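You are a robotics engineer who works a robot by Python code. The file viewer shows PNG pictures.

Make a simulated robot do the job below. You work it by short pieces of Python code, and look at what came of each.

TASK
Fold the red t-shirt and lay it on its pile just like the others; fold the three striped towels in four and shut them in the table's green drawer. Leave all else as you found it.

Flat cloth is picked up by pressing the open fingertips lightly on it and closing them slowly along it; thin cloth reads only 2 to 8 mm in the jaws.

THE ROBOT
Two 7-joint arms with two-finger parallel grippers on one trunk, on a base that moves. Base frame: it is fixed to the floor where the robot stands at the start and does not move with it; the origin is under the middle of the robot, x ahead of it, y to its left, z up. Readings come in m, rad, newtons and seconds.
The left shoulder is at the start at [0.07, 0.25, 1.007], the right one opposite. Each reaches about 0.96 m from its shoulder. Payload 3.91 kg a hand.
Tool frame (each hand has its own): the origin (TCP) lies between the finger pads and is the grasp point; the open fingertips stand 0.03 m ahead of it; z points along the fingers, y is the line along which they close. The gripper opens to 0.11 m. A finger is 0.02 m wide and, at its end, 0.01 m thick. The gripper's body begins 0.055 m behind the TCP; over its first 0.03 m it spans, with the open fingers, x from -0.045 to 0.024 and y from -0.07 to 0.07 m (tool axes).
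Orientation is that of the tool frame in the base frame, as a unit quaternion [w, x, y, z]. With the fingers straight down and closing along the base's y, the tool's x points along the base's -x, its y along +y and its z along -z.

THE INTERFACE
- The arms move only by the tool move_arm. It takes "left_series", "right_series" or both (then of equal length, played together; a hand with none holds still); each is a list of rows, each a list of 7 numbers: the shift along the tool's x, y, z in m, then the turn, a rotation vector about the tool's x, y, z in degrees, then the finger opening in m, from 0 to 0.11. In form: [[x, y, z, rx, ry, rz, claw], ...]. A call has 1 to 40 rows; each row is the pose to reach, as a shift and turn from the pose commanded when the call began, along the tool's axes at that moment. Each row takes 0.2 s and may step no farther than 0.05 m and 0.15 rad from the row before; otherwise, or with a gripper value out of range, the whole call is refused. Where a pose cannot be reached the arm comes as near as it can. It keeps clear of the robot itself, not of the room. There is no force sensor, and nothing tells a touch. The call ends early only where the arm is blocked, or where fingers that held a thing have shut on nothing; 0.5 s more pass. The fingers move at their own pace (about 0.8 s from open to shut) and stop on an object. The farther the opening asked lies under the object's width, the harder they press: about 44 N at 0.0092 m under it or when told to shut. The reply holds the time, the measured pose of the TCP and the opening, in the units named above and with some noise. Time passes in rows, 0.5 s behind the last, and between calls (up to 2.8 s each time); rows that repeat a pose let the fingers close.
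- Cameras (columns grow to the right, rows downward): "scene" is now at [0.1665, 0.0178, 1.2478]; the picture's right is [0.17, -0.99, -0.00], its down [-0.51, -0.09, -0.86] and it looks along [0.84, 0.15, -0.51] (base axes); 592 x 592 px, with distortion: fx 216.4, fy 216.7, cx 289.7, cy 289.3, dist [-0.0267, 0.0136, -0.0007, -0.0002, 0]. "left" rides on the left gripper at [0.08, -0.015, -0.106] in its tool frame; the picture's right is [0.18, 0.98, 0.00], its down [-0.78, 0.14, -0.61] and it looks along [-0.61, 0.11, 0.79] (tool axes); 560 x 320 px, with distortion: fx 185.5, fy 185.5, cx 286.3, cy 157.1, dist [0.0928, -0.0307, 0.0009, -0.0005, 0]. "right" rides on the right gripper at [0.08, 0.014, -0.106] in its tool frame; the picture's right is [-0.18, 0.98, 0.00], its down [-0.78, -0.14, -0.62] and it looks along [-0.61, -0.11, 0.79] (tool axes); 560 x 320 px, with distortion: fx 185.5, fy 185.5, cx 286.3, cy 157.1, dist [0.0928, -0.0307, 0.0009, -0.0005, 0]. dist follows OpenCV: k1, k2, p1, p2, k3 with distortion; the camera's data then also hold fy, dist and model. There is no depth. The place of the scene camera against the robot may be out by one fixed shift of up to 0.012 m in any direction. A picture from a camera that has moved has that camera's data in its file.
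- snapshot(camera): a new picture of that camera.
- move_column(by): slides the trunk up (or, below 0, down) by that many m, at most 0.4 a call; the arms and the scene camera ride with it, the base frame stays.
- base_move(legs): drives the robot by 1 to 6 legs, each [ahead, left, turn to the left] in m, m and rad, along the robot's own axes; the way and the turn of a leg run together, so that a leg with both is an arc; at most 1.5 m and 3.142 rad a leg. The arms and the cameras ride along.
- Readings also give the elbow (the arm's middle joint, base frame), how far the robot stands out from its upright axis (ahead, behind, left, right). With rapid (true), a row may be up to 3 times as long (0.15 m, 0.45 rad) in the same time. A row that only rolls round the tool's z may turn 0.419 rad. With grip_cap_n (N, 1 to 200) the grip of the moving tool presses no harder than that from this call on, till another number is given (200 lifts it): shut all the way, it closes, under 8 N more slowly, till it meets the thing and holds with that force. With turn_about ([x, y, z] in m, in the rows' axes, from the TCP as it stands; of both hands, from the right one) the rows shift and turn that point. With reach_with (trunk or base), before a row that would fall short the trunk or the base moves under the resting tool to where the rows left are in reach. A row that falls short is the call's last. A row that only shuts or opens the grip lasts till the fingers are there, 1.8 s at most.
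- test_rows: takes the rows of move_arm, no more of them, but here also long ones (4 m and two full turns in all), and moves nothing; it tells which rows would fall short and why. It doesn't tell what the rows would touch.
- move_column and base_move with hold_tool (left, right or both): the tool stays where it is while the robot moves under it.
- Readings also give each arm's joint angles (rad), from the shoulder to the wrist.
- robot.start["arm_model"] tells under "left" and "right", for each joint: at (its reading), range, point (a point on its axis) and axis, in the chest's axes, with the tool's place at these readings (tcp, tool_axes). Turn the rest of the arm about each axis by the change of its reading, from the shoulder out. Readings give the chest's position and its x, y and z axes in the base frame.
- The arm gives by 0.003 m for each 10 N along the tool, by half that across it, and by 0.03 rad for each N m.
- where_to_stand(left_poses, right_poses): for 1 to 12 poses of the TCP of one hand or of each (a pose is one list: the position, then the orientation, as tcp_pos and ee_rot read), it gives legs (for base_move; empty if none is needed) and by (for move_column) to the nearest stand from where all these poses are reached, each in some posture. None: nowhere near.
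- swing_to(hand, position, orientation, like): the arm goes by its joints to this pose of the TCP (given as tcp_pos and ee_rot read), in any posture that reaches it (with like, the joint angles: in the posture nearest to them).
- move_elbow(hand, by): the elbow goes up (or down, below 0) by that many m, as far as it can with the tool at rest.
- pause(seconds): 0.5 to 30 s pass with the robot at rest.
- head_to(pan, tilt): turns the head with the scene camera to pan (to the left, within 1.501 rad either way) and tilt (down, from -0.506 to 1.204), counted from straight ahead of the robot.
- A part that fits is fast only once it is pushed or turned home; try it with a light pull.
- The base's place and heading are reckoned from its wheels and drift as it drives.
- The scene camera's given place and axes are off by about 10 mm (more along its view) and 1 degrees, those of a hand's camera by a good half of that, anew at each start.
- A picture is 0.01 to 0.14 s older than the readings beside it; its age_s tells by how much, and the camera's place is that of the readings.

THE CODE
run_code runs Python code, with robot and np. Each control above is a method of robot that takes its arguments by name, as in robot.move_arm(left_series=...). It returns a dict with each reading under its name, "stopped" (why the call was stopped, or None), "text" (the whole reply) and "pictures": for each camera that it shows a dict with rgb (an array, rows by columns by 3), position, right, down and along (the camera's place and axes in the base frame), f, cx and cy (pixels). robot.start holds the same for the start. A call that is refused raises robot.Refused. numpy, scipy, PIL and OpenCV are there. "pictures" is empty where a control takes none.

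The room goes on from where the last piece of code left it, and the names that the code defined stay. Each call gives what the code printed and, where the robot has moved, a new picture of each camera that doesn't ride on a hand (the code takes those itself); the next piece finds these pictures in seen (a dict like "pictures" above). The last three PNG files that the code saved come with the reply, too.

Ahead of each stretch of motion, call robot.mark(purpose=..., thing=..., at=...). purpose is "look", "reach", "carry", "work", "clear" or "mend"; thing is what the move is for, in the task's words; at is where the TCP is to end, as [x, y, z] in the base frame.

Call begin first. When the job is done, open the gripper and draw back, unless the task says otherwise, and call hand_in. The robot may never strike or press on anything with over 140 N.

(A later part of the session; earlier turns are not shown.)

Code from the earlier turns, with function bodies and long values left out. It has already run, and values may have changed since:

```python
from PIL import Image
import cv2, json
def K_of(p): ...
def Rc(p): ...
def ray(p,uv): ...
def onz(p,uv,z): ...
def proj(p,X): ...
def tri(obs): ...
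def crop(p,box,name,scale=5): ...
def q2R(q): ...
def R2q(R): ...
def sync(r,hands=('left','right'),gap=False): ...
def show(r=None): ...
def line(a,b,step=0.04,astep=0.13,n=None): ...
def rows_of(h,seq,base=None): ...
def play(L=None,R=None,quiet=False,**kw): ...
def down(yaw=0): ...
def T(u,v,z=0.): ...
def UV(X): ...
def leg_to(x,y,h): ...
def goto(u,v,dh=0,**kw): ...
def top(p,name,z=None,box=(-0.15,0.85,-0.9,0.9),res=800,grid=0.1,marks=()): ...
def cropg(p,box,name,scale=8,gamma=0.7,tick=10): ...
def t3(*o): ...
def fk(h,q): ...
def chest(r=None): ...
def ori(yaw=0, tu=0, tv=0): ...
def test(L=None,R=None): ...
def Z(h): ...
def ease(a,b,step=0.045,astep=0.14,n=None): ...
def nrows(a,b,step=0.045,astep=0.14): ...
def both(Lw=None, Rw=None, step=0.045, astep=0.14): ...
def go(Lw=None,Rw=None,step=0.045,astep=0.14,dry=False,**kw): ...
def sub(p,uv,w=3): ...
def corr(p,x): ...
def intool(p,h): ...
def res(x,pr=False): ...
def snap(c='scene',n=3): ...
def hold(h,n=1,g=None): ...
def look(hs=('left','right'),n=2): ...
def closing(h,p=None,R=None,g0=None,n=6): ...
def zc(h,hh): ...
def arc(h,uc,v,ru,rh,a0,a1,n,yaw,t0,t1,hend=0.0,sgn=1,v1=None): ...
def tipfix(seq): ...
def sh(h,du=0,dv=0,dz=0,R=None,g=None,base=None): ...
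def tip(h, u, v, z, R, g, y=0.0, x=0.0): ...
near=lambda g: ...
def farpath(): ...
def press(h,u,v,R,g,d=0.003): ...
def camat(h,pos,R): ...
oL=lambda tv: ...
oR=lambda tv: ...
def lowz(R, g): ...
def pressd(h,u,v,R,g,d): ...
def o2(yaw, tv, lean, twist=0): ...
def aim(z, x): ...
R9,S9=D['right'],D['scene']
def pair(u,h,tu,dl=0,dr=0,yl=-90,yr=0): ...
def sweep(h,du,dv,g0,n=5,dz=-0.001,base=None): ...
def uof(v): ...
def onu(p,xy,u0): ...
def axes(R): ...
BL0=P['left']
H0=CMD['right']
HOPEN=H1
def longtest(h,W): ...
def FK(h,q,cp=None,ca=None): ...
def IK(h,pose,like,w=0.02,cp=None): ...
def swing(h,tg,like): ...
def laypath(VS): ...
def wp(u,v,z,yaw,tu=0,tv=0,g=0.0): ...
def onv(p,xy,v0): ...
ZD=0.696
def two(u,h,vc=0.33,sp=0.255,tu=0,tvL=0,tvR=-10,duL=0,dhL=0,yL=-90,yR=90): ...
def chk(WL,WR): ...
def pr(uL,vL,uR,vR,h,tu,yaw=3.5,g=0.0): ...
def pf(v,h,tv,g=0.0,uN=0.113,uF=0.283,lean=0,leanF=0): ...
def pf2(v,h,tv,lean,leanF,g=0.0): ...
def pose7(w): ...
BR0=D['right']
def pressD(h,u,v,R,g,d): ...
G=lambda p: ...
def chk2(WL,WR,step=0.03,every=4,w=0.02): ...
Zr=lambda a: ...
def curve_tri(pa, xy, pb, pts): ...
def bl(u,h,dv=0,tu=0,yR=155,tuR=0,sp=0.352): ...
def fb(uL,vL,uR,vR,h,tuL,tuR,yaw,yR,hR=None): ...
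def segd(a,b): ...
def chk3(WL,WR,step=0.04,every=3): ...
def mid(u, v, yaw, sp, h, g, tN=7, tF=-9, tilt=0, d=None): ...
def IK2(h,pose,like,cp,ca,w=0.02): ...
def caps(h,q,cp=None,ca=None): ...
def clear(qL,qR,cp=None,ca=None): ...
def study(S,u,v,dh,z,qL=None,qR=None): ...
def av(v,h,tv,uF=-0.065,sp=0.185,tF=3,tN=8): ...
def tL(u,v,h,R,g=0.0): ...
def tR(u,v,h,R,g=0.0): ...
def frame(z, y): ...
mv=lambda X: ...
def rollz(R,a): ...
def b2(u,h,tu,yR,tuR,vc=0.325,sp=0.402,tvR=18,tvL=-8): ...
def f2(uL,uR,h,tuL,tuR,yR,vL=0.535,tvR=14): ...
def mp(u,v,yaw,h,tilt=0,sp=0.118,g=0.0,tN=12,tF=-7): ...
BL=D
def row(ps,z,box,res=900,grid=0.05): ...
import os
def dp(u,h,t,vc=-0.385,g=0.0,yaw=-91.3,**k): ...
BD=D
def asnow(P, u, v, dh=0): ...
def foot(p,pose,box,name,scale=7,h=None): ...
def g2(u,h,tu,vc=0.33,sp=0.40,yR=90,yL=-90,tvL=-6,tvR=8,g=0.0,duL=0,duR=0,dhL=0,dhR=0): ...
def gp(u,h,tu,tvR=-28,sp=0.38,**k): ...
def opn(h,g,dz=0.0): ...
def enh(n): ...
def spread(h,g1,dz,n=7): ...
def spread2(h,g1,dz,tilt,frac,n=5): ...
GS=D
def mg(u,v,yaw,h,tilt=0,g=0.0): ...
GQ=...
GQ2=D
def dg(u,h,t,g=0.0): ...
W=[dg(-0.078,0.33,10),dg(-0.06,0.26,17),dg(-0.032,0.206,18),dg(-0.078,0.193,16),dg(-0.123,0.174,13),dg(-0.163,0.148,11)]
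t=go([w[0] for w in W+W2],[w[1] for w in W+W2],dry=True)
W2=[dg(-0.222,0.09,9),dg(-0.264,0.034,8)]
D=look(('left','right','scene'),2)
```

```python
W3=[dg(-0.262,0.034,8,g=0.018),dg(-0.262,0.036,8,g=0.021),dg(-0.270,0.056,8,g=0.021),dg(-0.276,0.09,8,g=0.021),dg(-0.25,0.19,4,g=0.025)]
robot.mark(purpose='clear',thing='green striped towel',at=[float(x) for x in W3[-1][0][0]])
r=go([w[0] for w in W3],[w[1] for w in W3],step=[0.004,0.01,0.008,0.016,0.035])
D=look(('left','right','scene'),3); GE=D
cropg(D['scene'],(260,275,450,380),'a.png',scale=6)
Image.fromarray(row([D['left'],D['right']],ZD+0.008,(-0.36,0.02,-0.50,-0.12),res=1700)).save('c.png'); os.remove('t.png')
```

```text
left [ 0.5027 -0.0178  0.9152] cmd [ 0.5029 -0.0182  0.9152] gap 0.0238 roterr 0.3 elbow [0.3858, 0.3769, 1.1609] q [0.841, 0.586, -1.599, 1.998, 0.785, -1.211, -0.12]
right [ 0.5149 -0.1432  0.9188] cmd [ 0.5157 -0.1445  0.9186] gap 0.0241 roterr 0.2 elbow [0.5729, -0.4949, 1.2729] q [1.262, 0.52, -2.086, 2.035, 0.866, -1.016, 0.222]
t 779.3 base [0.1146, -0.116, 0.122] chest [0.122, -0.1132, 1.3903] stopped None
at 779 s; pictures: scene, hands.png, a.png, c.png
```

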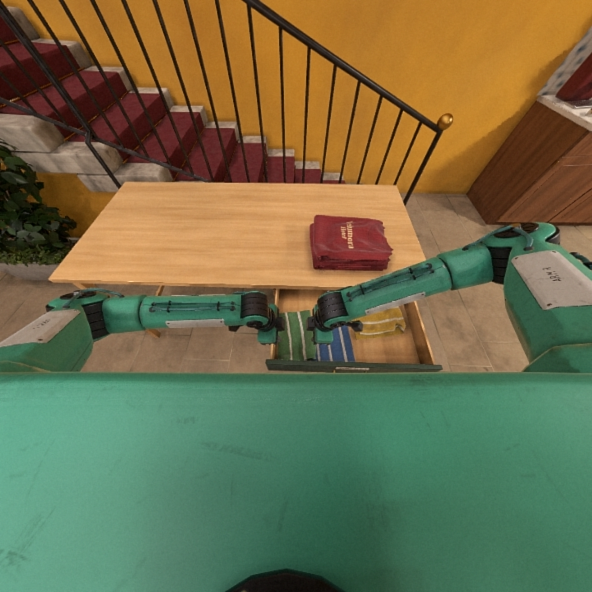

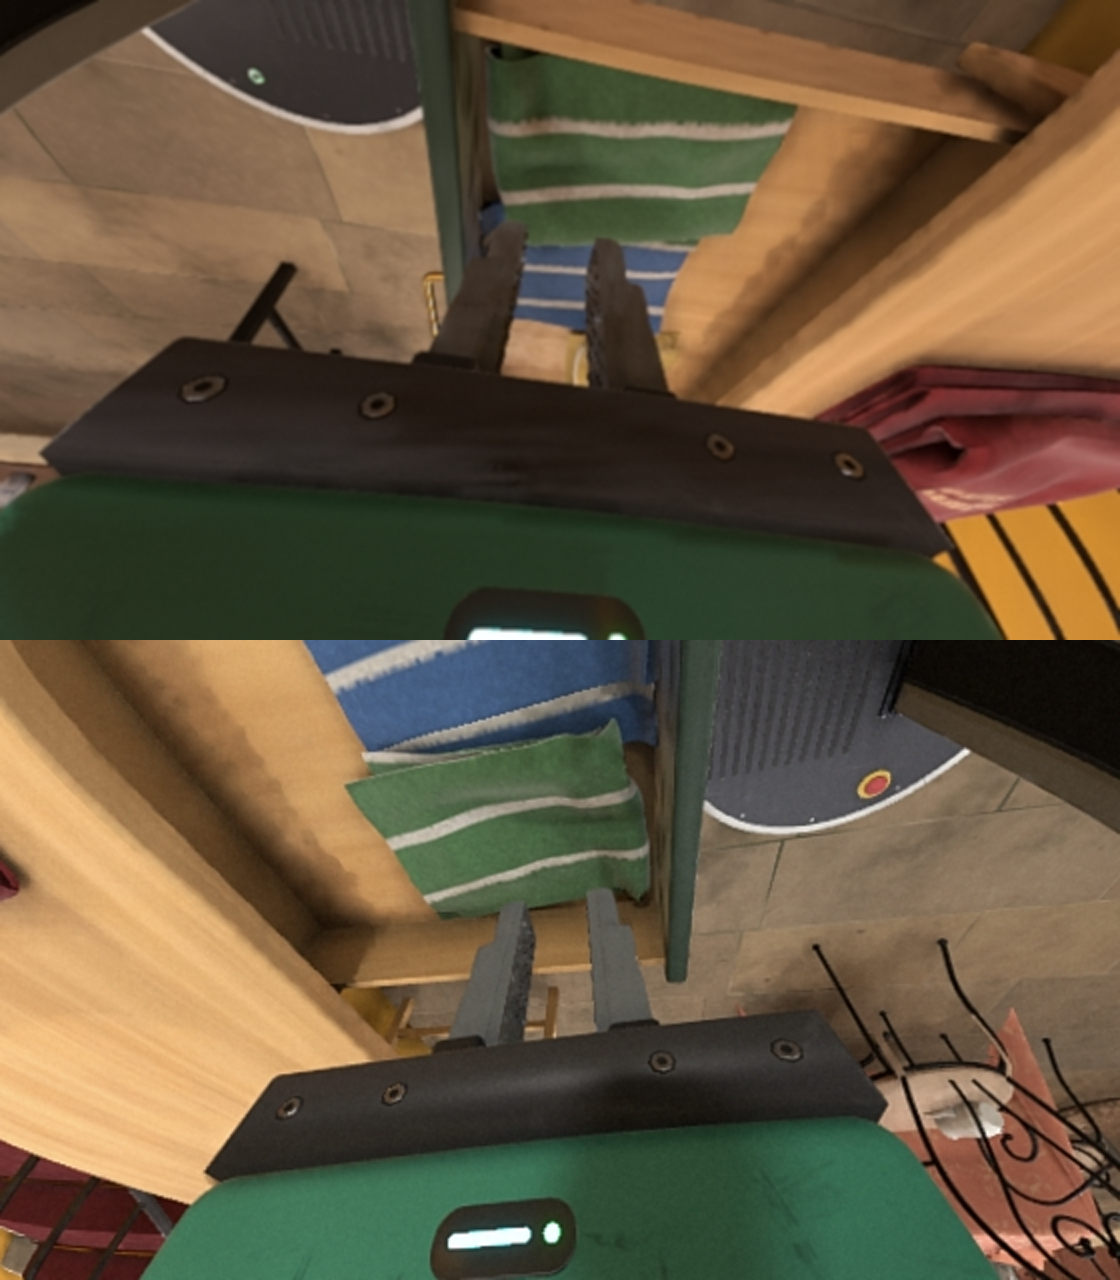

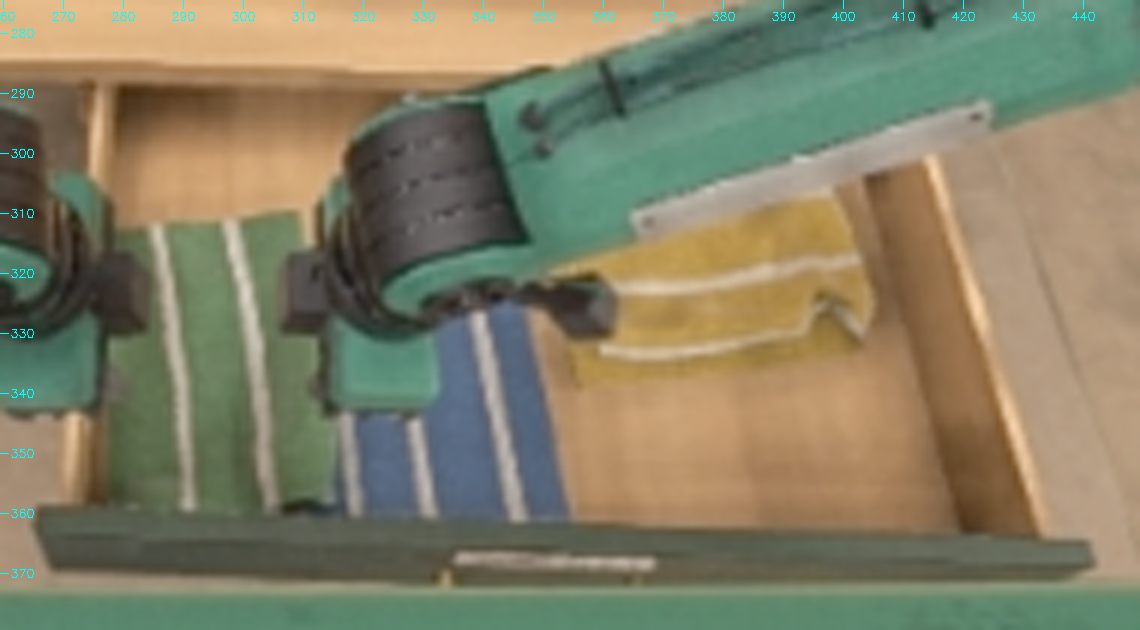

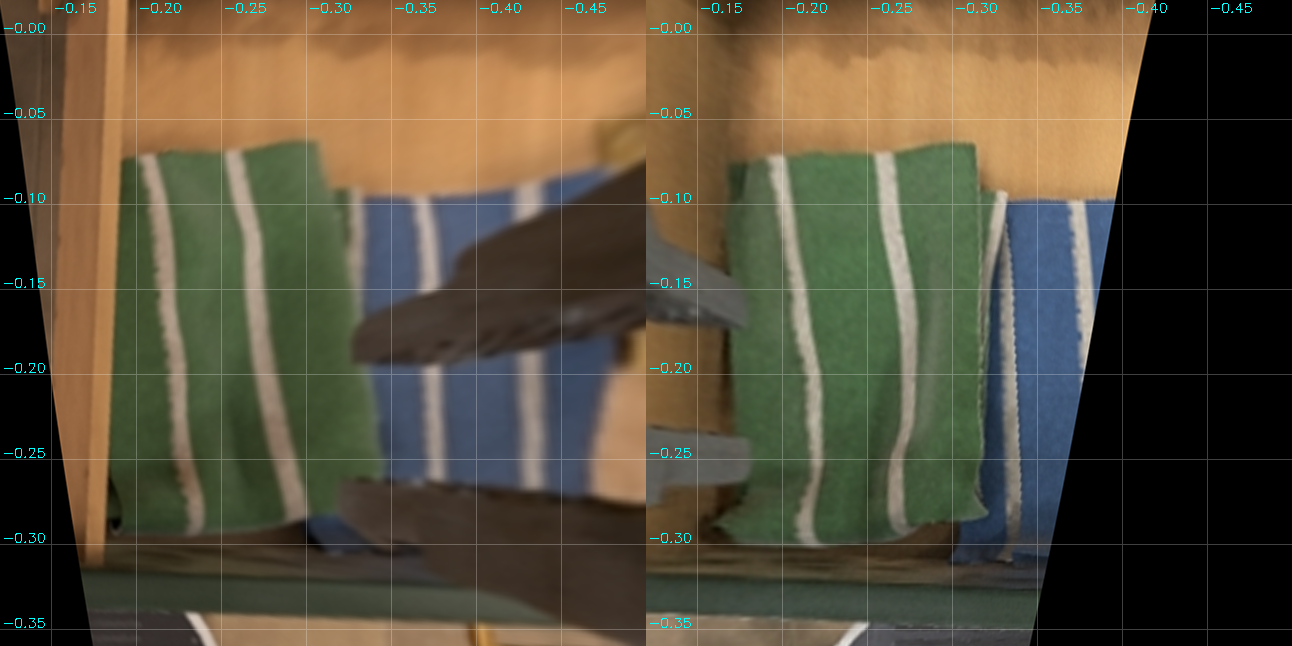

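```python
print(UV(H0[0]+H0[1].apply([0,0,0.03])),UV(HOPEN[0]+HOPEN[1].apply([0,0,0.03])))
RH2=Zr(-1.4)*ori(90,55,0)
def hp(u,v,z,g): return tip('right',u,v,z,RH2,g)
WR=[tR(-0.34,-0.39,0.075,ori(90,28,3),0.03),hp(-0.42,-0.45,0.83,0.032),hp(-0.415,-0.455,0.765,0.032)]
WR2=[hp(-0.355,-0.455,0.72,0.032),hp(-0.024,-0.463,0.72,0.0)]
WL=[tL(-0.26,-0.08,0.13,ori(-80,4,-6),0.04),tL(-0.26,0.0,0.15,ori(-70,4,0),0.05),tL(-0.26,0.02,0.15,ori(-68,4,0),0.05)]
chk3(WL,WR+WR2); print(go(WL,WR+WR2,dry=True)['text'])
cropg(GE['scene'],(320,355,385,380),'a.png',scale=14)
cropg(GE['left'],(200,125,240,180),'b.png',scale=12)
```

```text
[-0.0145 -0.443   0.723 ] [-0.3455 -0.437   0.721 ]
2 [ 0.88  0.77 -1.55  2.17  0.85 -1.33 -0.01] 0.0 [ 1.11  0.65 -2.21  2.3   0.24 -1.33  0.49] 0.0 (0.203, 'body', 'back')
5 [ 0.91  0.92 -1.52  2.26  0.9  -1.39  0.06] 0.0 [ 0.85  0.66 -2.41  2.25 -0.39 -1.66  0.66] 0.0 (0.327, 'body', 'wrist')
8 [ 0.92  1.04 -1.5   2.28  0.93 -1.4   0.09] 0.0 [ 0.64  0.59 -2.49  1.95 -0.67 -1.81  0.82] 0.0 (0.36, 'up', 'up')
11 [ 0.92  1.06 -1.5   2.28  0.93 -1.38  0.08] 0.0 [ 0.65  0.53 -2.43  1.68 -0.59 -1.59  0.92] 0.0 (0.36, 'up', 'up')
14 [ 0.92  1.06 -1.5   2.28  0.93 -1.38  0.08] 0.0 [ 0.8   0.53 -2.38  1.61 -0.49 -1.38  0.9 ] 0.0 (0.36, 'up', 'up')
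17 [ 0.92  1.06 -1.5   2.28  0.93 -1.38  0.08] 0.0 [ 0.91  0.5  -2.33  1.46 -0.4  -1.16  0.89] 0.0 (0.36, 'up', 'up')
20 [ 0.92  1.06 -1.5   2.28  0.93 -1.38  0.08] 0.0 [ 0.97  0.42 -2.29  1.21 -0.32 -0.92  0.89] 0.0 (0.36, 'up', 'up')
worst (0.101, 'back', 'back')
every row is in reach
every row is in reach
at 779 s; pictures: scene, a.png, b.png
```

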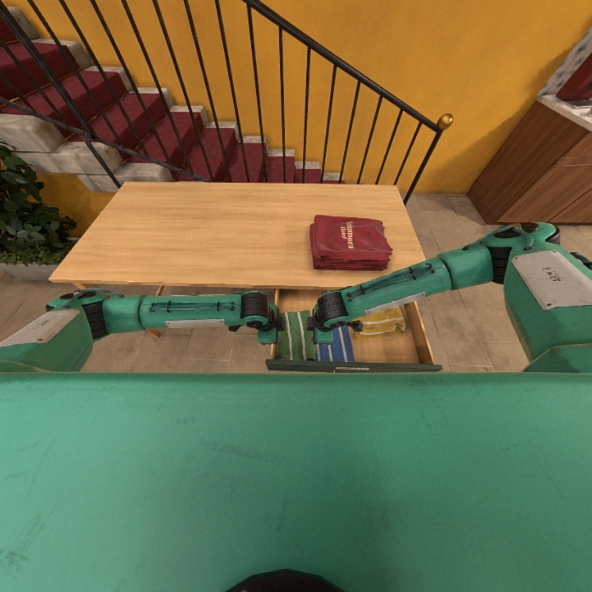

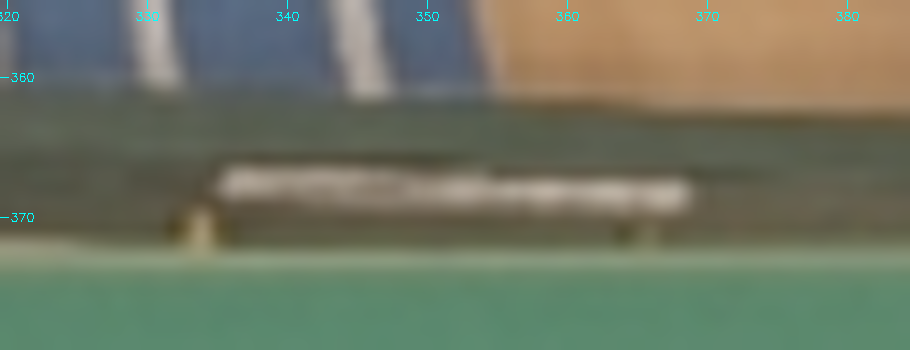

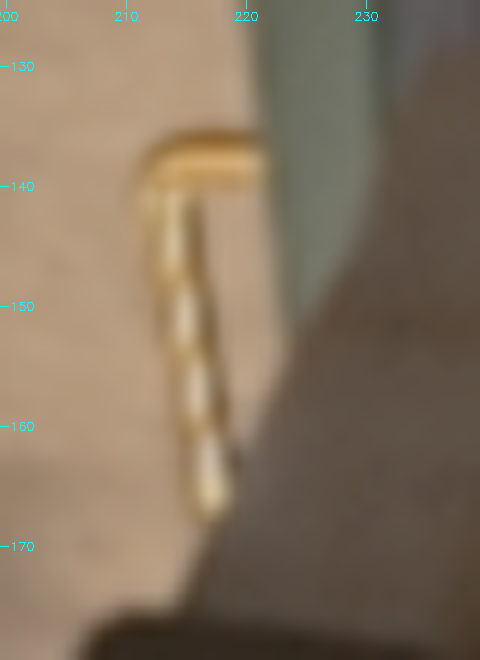

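```python
robot.mark(purpose='reach',thing='green drawer',at=[float(x) for x in WR2[0][0]])
r=go(WL,WR,step=0.04,astep=0.14)
D=look(('left','right','scene'),4); HD=D
top(D['scene'],'a.png',z=ZD+0.008,box=(-0.36,0.08,-0.82,-0.1),res=1600,grid=0.05)
cropg(D['right'],(180,0,380,200),'b.png',scale=5)
```

```text
left [0.4654 0.1836 1.0014] cmd [0.4658 0.1819 1.0009] gap 0.0502 roterr 0.2 elbow [0.2789, 0.502, 1.2629] q [0.904, 1.073, -1.485, 2.286, 0.927, -1.382, 0.077]
right [ 0.3485 -0.3091  0.7852] cmd [ 0.3493 -0.311   0.7852] gap 0.0331 roterr 0.4 elbow [0.3321, -0.6009, 1.0981] q [0.307, 0.749, -2.033, 1.843, -0.892, -1.541, 0.628]
t 781.8 base [0.1146, -0.116, 0.122] chest [0.1197, -0.1132, 1.391] stopped None
at 782 s; pictures: scene, hands.png, a.png, b.png
```

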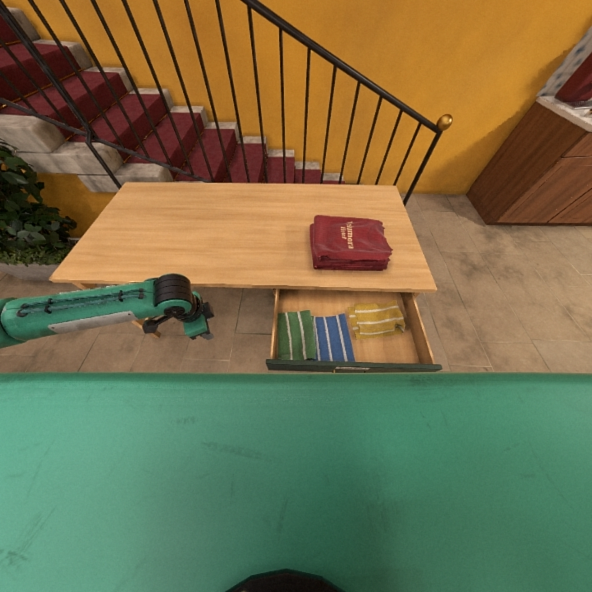

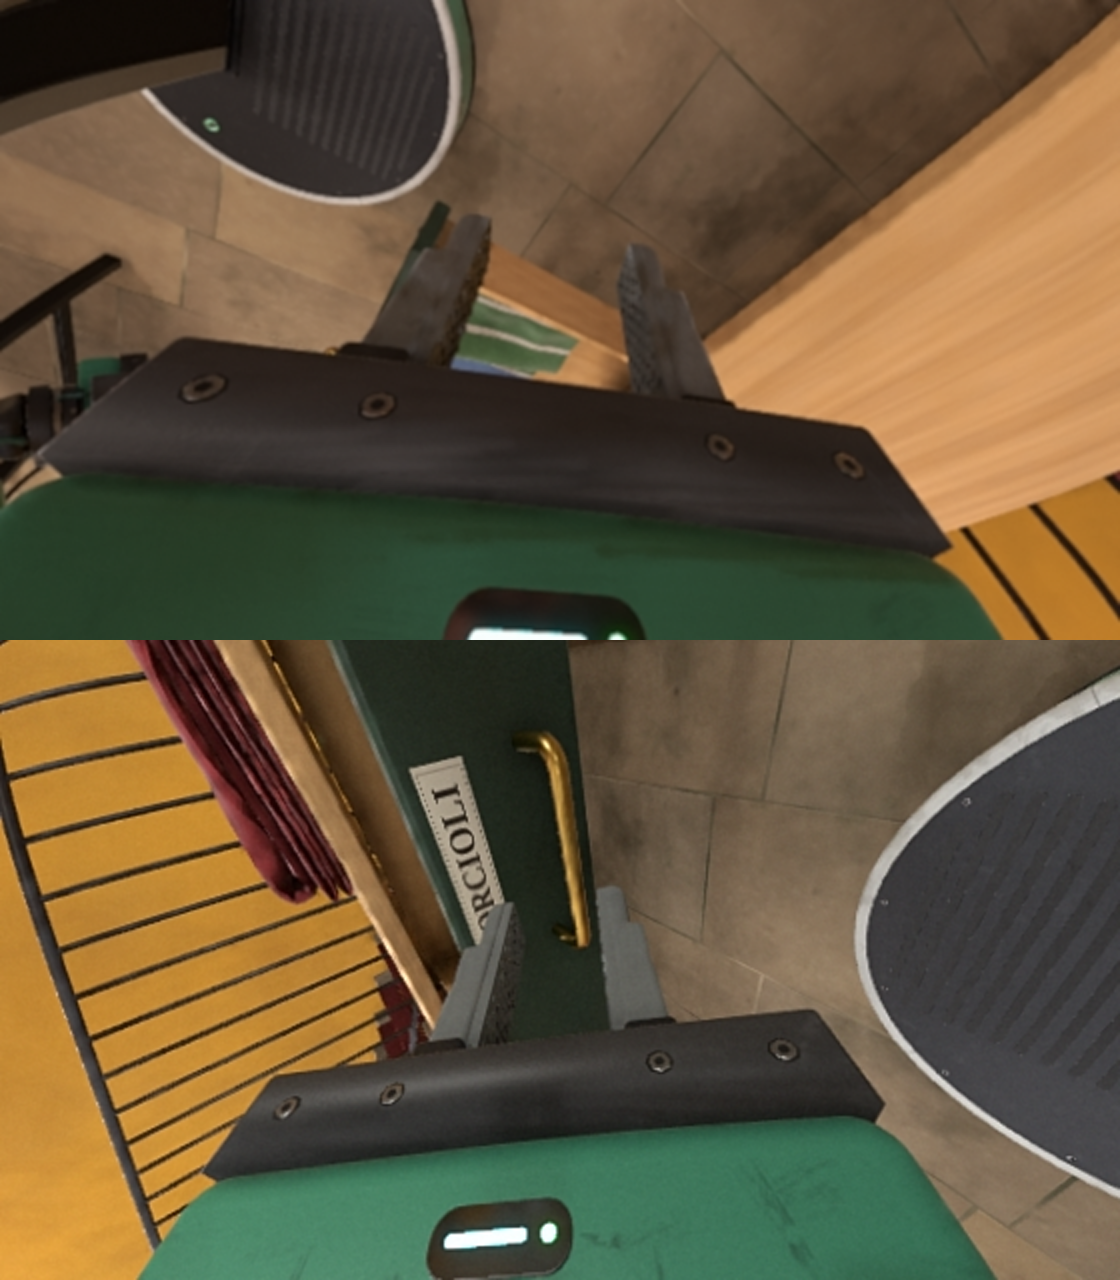

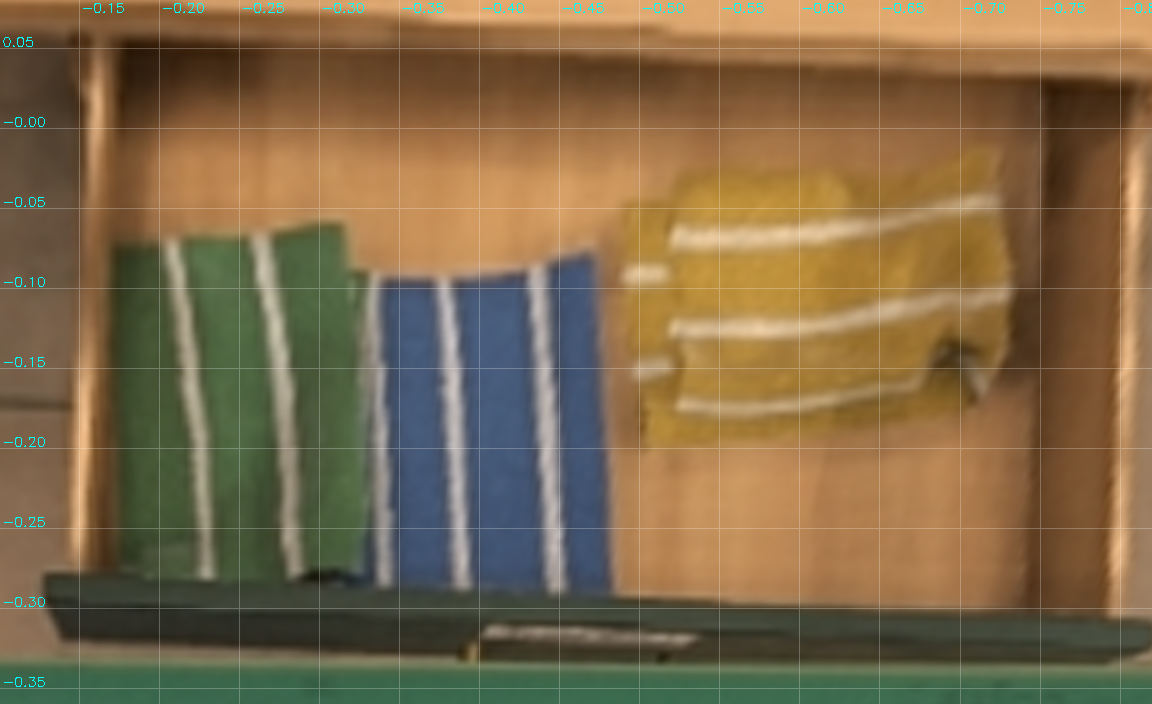

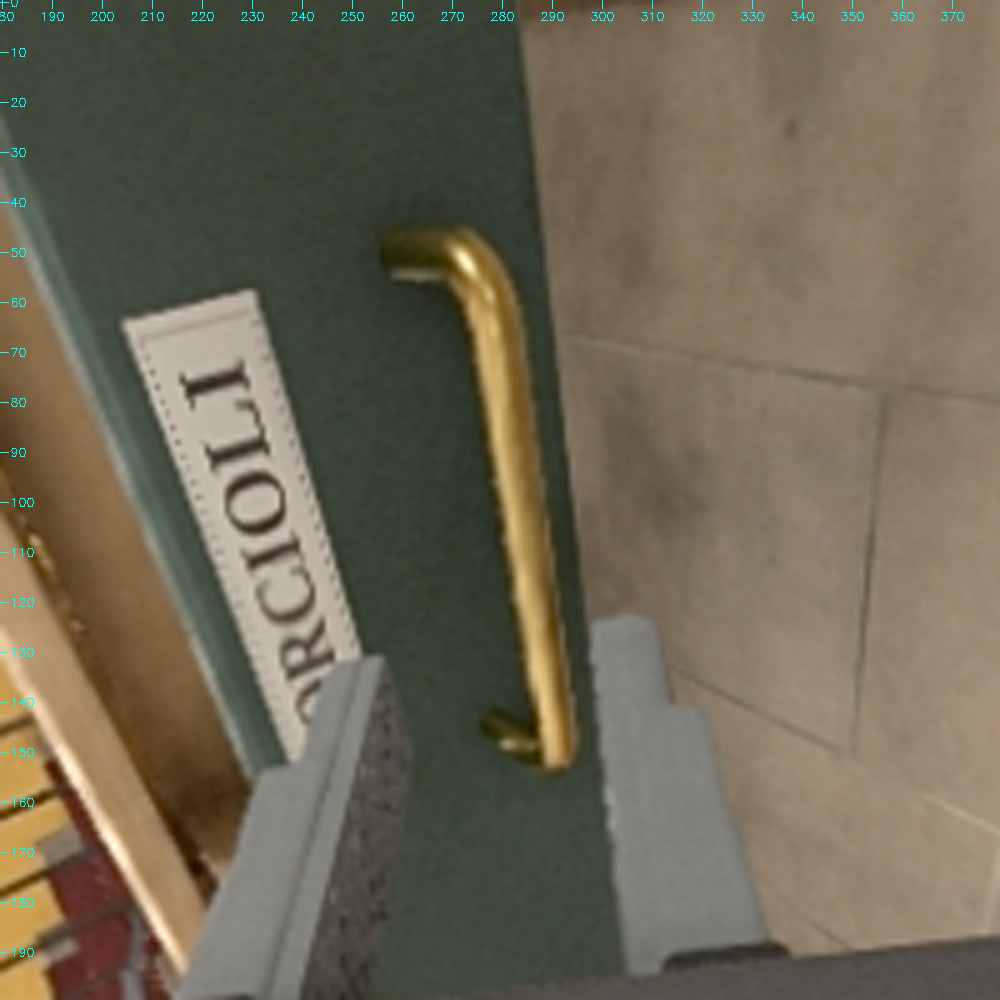

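```python
Y=T(-0.14,-0.68,ZD+0.02); L=[]
for k,v in list(globals().items()):
    if k.startswith('_') or not isinstance(v,dict): continue
    items=[(k,v)] if 'rgb' in v else [(k+'.'+c,p) for c,p in v.items() if isinstance(p,dict) and 'rgb' in p]
    for n,p in items:
        d=Y-np.array(p['position']); 
        if d@np.array(p['along'])<0.3*np.linalg.norm(d): continue
        m=proj(p,Y)[0]; H_,W_=p['rgb'].shape[:2]
        if 5<m[0]<W_-5 and 5<m[1]<H_-5:
            c=p['rgb'][int(m[1])-4:int(m[1])+5,int(m[0])-4:int(m[0])+5].reshape(-1,3).mean(0)
            L.append((round(np.linalg.norm(d),2),n,m.round(),c.round(),p))
L.sort(key=lambda x:x[0])
for x in L[:25]: print(x[:4])
S=HD['scene']; cropg(S,(340,290,430,350),'a.png',scale=13)
```

```text
(np.float64(0.41), 'Rr_', array([126.,  83.]), array([198., 150.,  96.]))
(np.float64(0.41), 'DR', array([126.,  83.]), array([198., 150.,  96.]))
(np.float64(0.41), 'DA', array([246., 110.]), array([187., 142.,  91.]))
(np.float64(0.46), 'D6.right', array([157., 183.]), array([141., 122.,  98.]))
(np.float64(0.46), 'r_', array([157., 183.]), array([141., 122.,  98.]))
(np.float64(0.46), 'BR0', array([ 84., 107.]), array([139., 121.,  89.]))
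(np.float64(0.53), 'BD.left', array([302., 194.]), array([50., 40., 33.]))
(np.float64(0.63), 'p', array([261., 212.]), array([38., 29., 24.]))
(np.float64(0.63), 'D6.left', array([22., 78.]), array([146., 114.,  83.]))
(np.float64(0.63), 'l', array([22., 78.]), array([146., 114.,  83.]))
(np.float64(0.66), 'GE.left', array([293., 202.]), array([35., 25., 18.]))
(np.float64(0.74), 'D6.scene', array([389., 345.]), array([137., 110.,  83.]))
(np.float64(0.74), 'sc', array([389., 345.]), array([137., 110.,  83.]))
(np.float64(0.76), 'GQ2.left', array([267., 158.]), array([52., 42., 32.]))
(np.float64(0.87), 'D.left', array([211., 240.]), array([54., 49., 47.]))
(np.float64(0.87), 'HD.left', array([211., 240.]), array([54., 49., 47.]))
(np.float64(0.9), 's', array([492., 371.]), array([149., 118.,  90.]))
(np.float64(0.98), 'P4.scene', array([569., 403.]), array([ 89., 143., 115.]))
(np.float64(0.98), 'S4', array([569., 403.]), array([ 89., 143., 115.]))
(np.float64(0.99), 'D7.scene', array([557., 375.]), array([63., 99., 74.]))
(np.float64(0.99), 'D8.scene', array([557., 374.]), array([100., 113.,  83.]))
(np.float64(0.99), 'S9', array([557., 375.]), array([ 70., 112.,  85.]))
(np.float64(0.99), 'BS0', array([556., 374.]), array([113., 116.,  84.]))
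(np.float64(1.0), 'D5.scene', array([541., 352.]), array([158., 127.,  96.]))
(np.float64(1.02), 'BD.scene', array([381., 323.]), array([ 69., 122.,  97.]))
at 782 s; pictures: a.png
```

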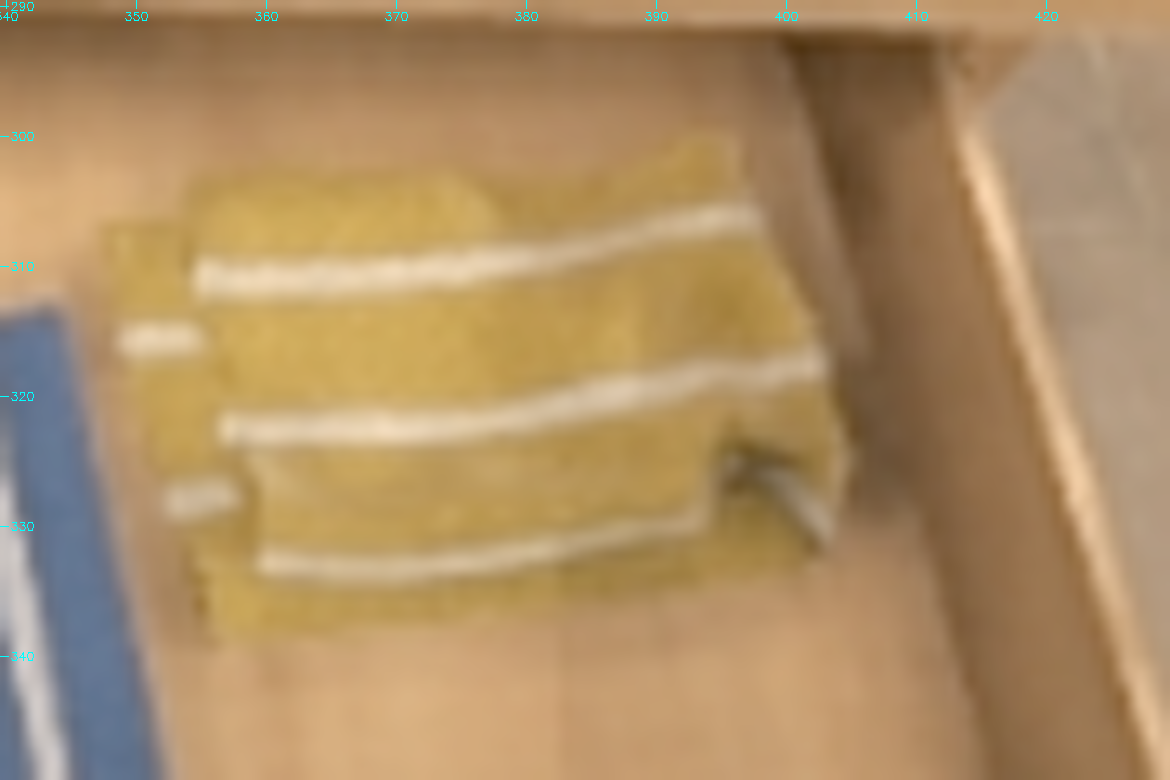

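```python
ims=[]
for n,p in (('GS',GS['scene']),('GQ',GQ['scene']),('GQ2',GQ2['scene'])):
    m=proj(p,T(-0.13,-0.66,ZD+0.02))[0]; x,y=int(m[0]),int(m[1]); print(n,m)
    cropg(p,(x-45,y-25,x+25,y+15),'t.png',scale=12); ims.append(np.array(Image.open('t.png')))
Image.fromarray(np.vstack(ims)).save('a.png'); os.remove('t.png')
print(UV(np.array(HD['scene']['position'])))
Image.fromarray(cv2.resize(BD['right']['rgb'][:90,60:260],None,fx=5,fy=5,interpolation=cv2.INTER_CUBIC)).save('b.png')
cropg(BL['left'],(150,130,330,200),'c.png',scale=6)
```

```text
GS [553.6711 379.634 ]
GQ [553.2848 379.724 ]
GQ2 [389.8645 322.1646]
[-0.5129 -0.2266  1.5823]
at 782 s; pictures: a.png, b.png, c.png
```

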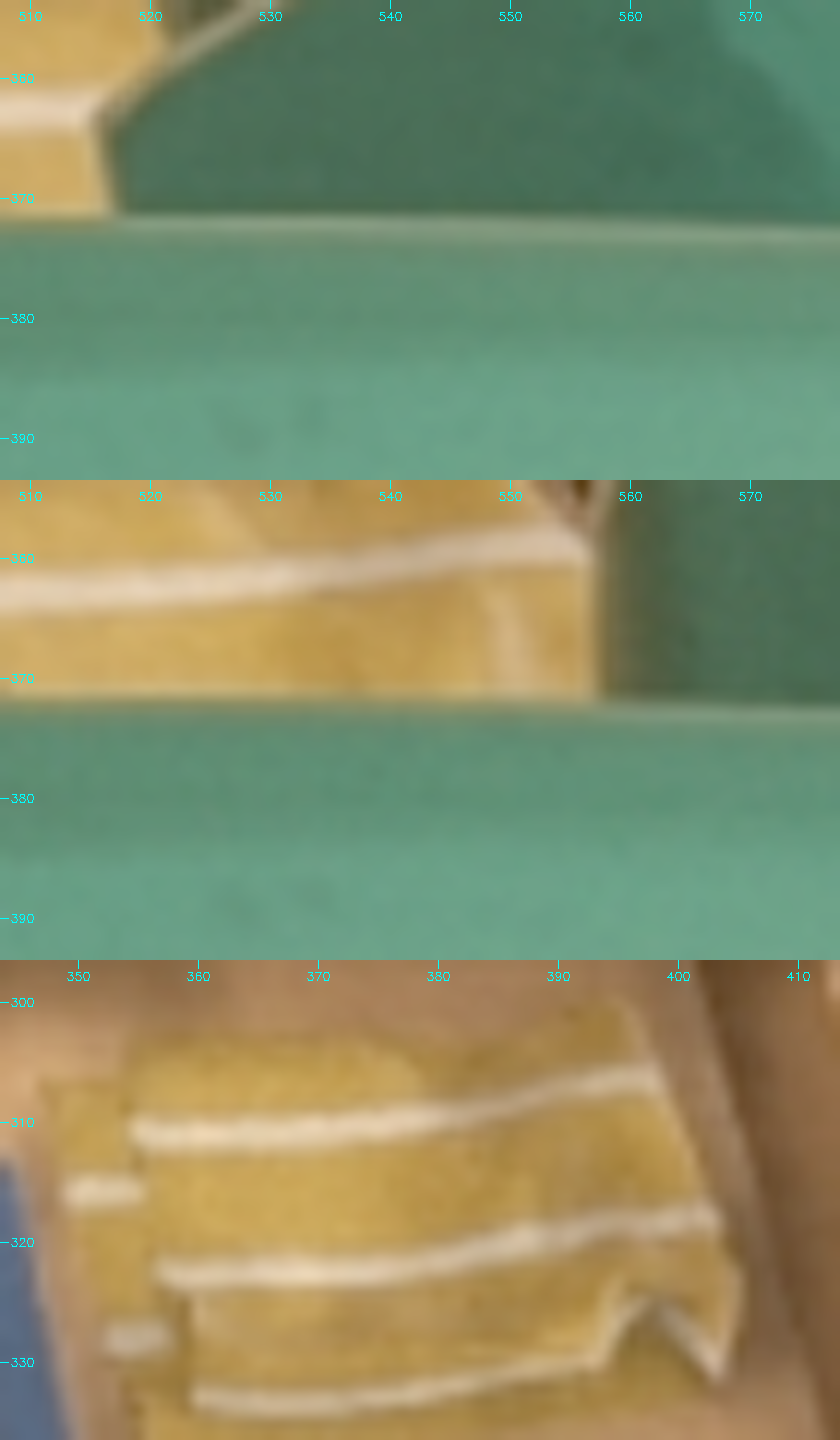

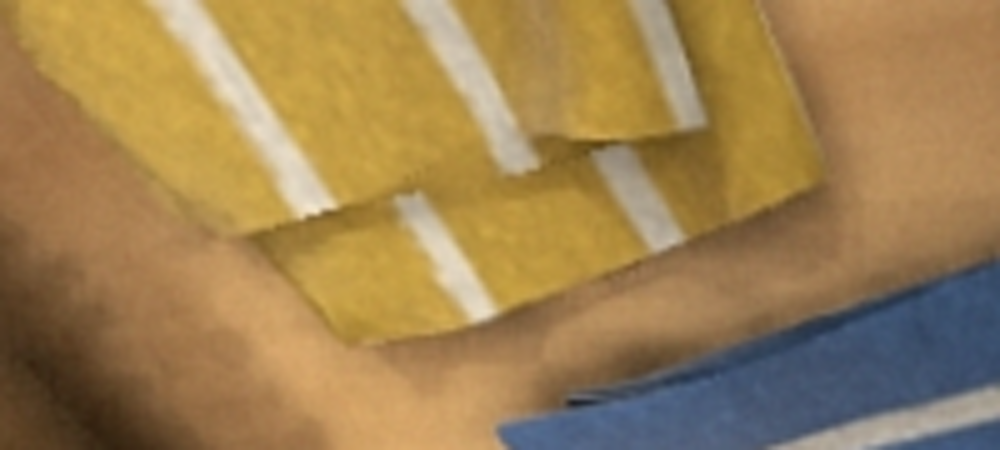

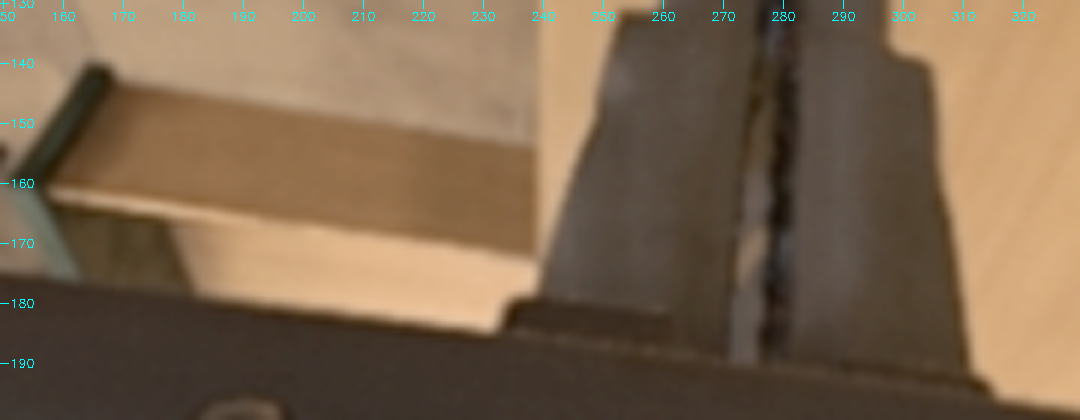

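```python
ALL={}
for k,v in list(globals().items()):
    if k.startswith('_') or not isinstance(v,dict) or k=='ALL': continue
    items=[(k,v)] if 'rgb' in v else [(k+'.'+str(c),p) for c,p in v.items() if isinstance(p,dict) and 'rgb' in p]
    for n,p in items:
        if not any(p['rgb'] is q['rgb'] for q in ALL.values()): ALL[n]=p
names=[n for n in ALL if not n.split('.')[0] in('GD','GD2','GH','GZ','GZ2','GS','GM','GQ','GQ2','GE','HD','D','seen','BL','BD') and not n.startswith('H')]
print(names)
th=[]
for n in names:
    a=ALL[n]['rgb']; a=a[130:450,16:576] if a.shape[0]>400 else a
    a=cv2.resize(np.ascontiguousarray(a),(336,192),interpolation=cv2.INTER_AREA); cv2.putText(a,n,(3,14),0,0.5,(0,255,255),1); th.append(a)
while len(th)%5: th.append(np.zeros_like(th[0]))
rows_=[np.hstack(th[i:i+5]) for i in range(0,len(th),5)]
Image.fromarray(np.vstack(rows_[:6])).save('a.png')
if len(rows_)>6: Image.fromarray(np.vstack(rows_[6:])).save('b.png')
```

```text
['s', 's2', 's3', 'p', 'L_', 'R_', 'P4.left', 'P4.right', 'P4.scene', 'D5.left', 'D5.right', 'D5.scene', 'D6.left', 'D6.right', 'D6.scene', 'g', 'D7.left', 'D7.right', 'D7.scene', 'D8.left', 'D8.right', 'D8.scene', 'R9', 'S9', 'Rr_', 'BL0', 'BS0', 'DA', 'BL1', 'BS1', 'BL2', 'BS2', 'R2_', 'R3_', 'GL0', 'GR0', 'GS0', 'S0', 'BR0', 'BR1', 'BR2', 'BR3']
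at 782 s; pictures: a.png, b.png
```

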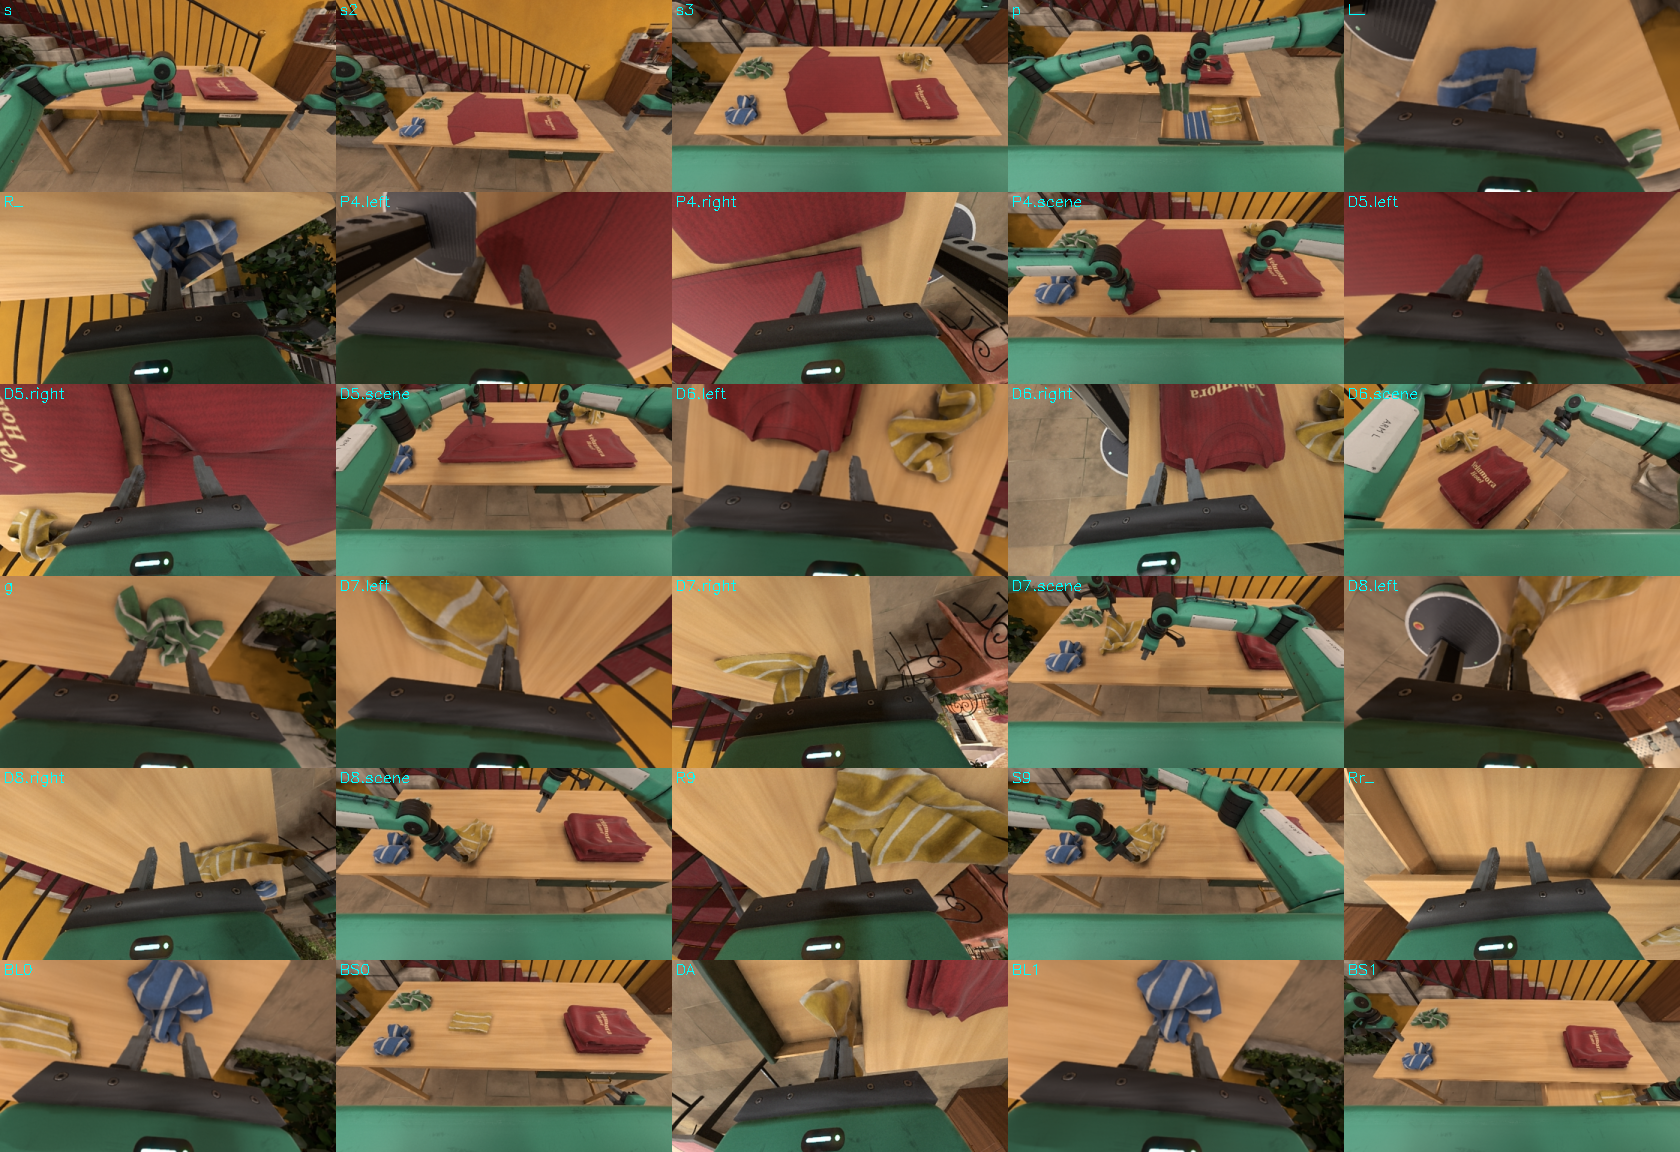

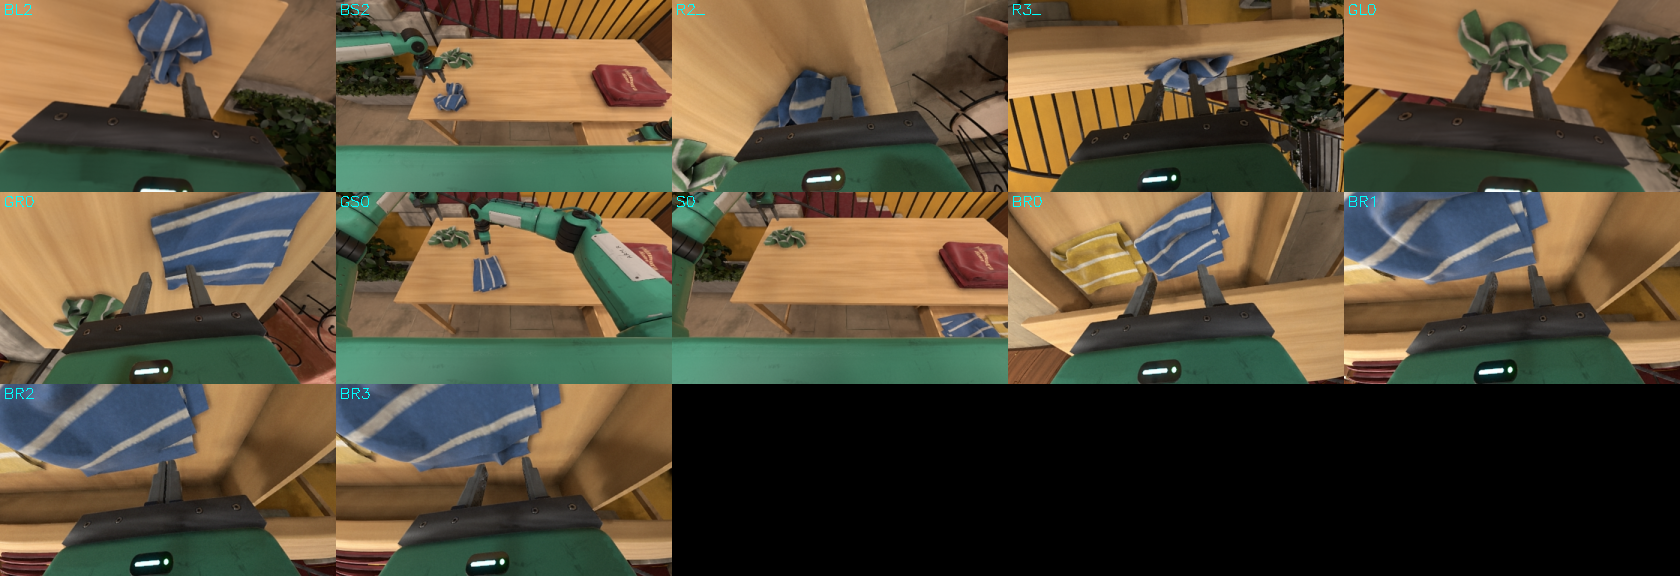

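```python
cropg(BR0,(55,35,235,165),'a.png',scale=7,gamma=0.9)
cropg(BL0,(0,60,160,180),'b.png',scale=7,gamma=0.9)
cropg(R9,(230,0,560,180),'c.png',scale=4,gamma=0.9)
```

```text
at 782 s; pictures: a.png, b.png, c.png
```

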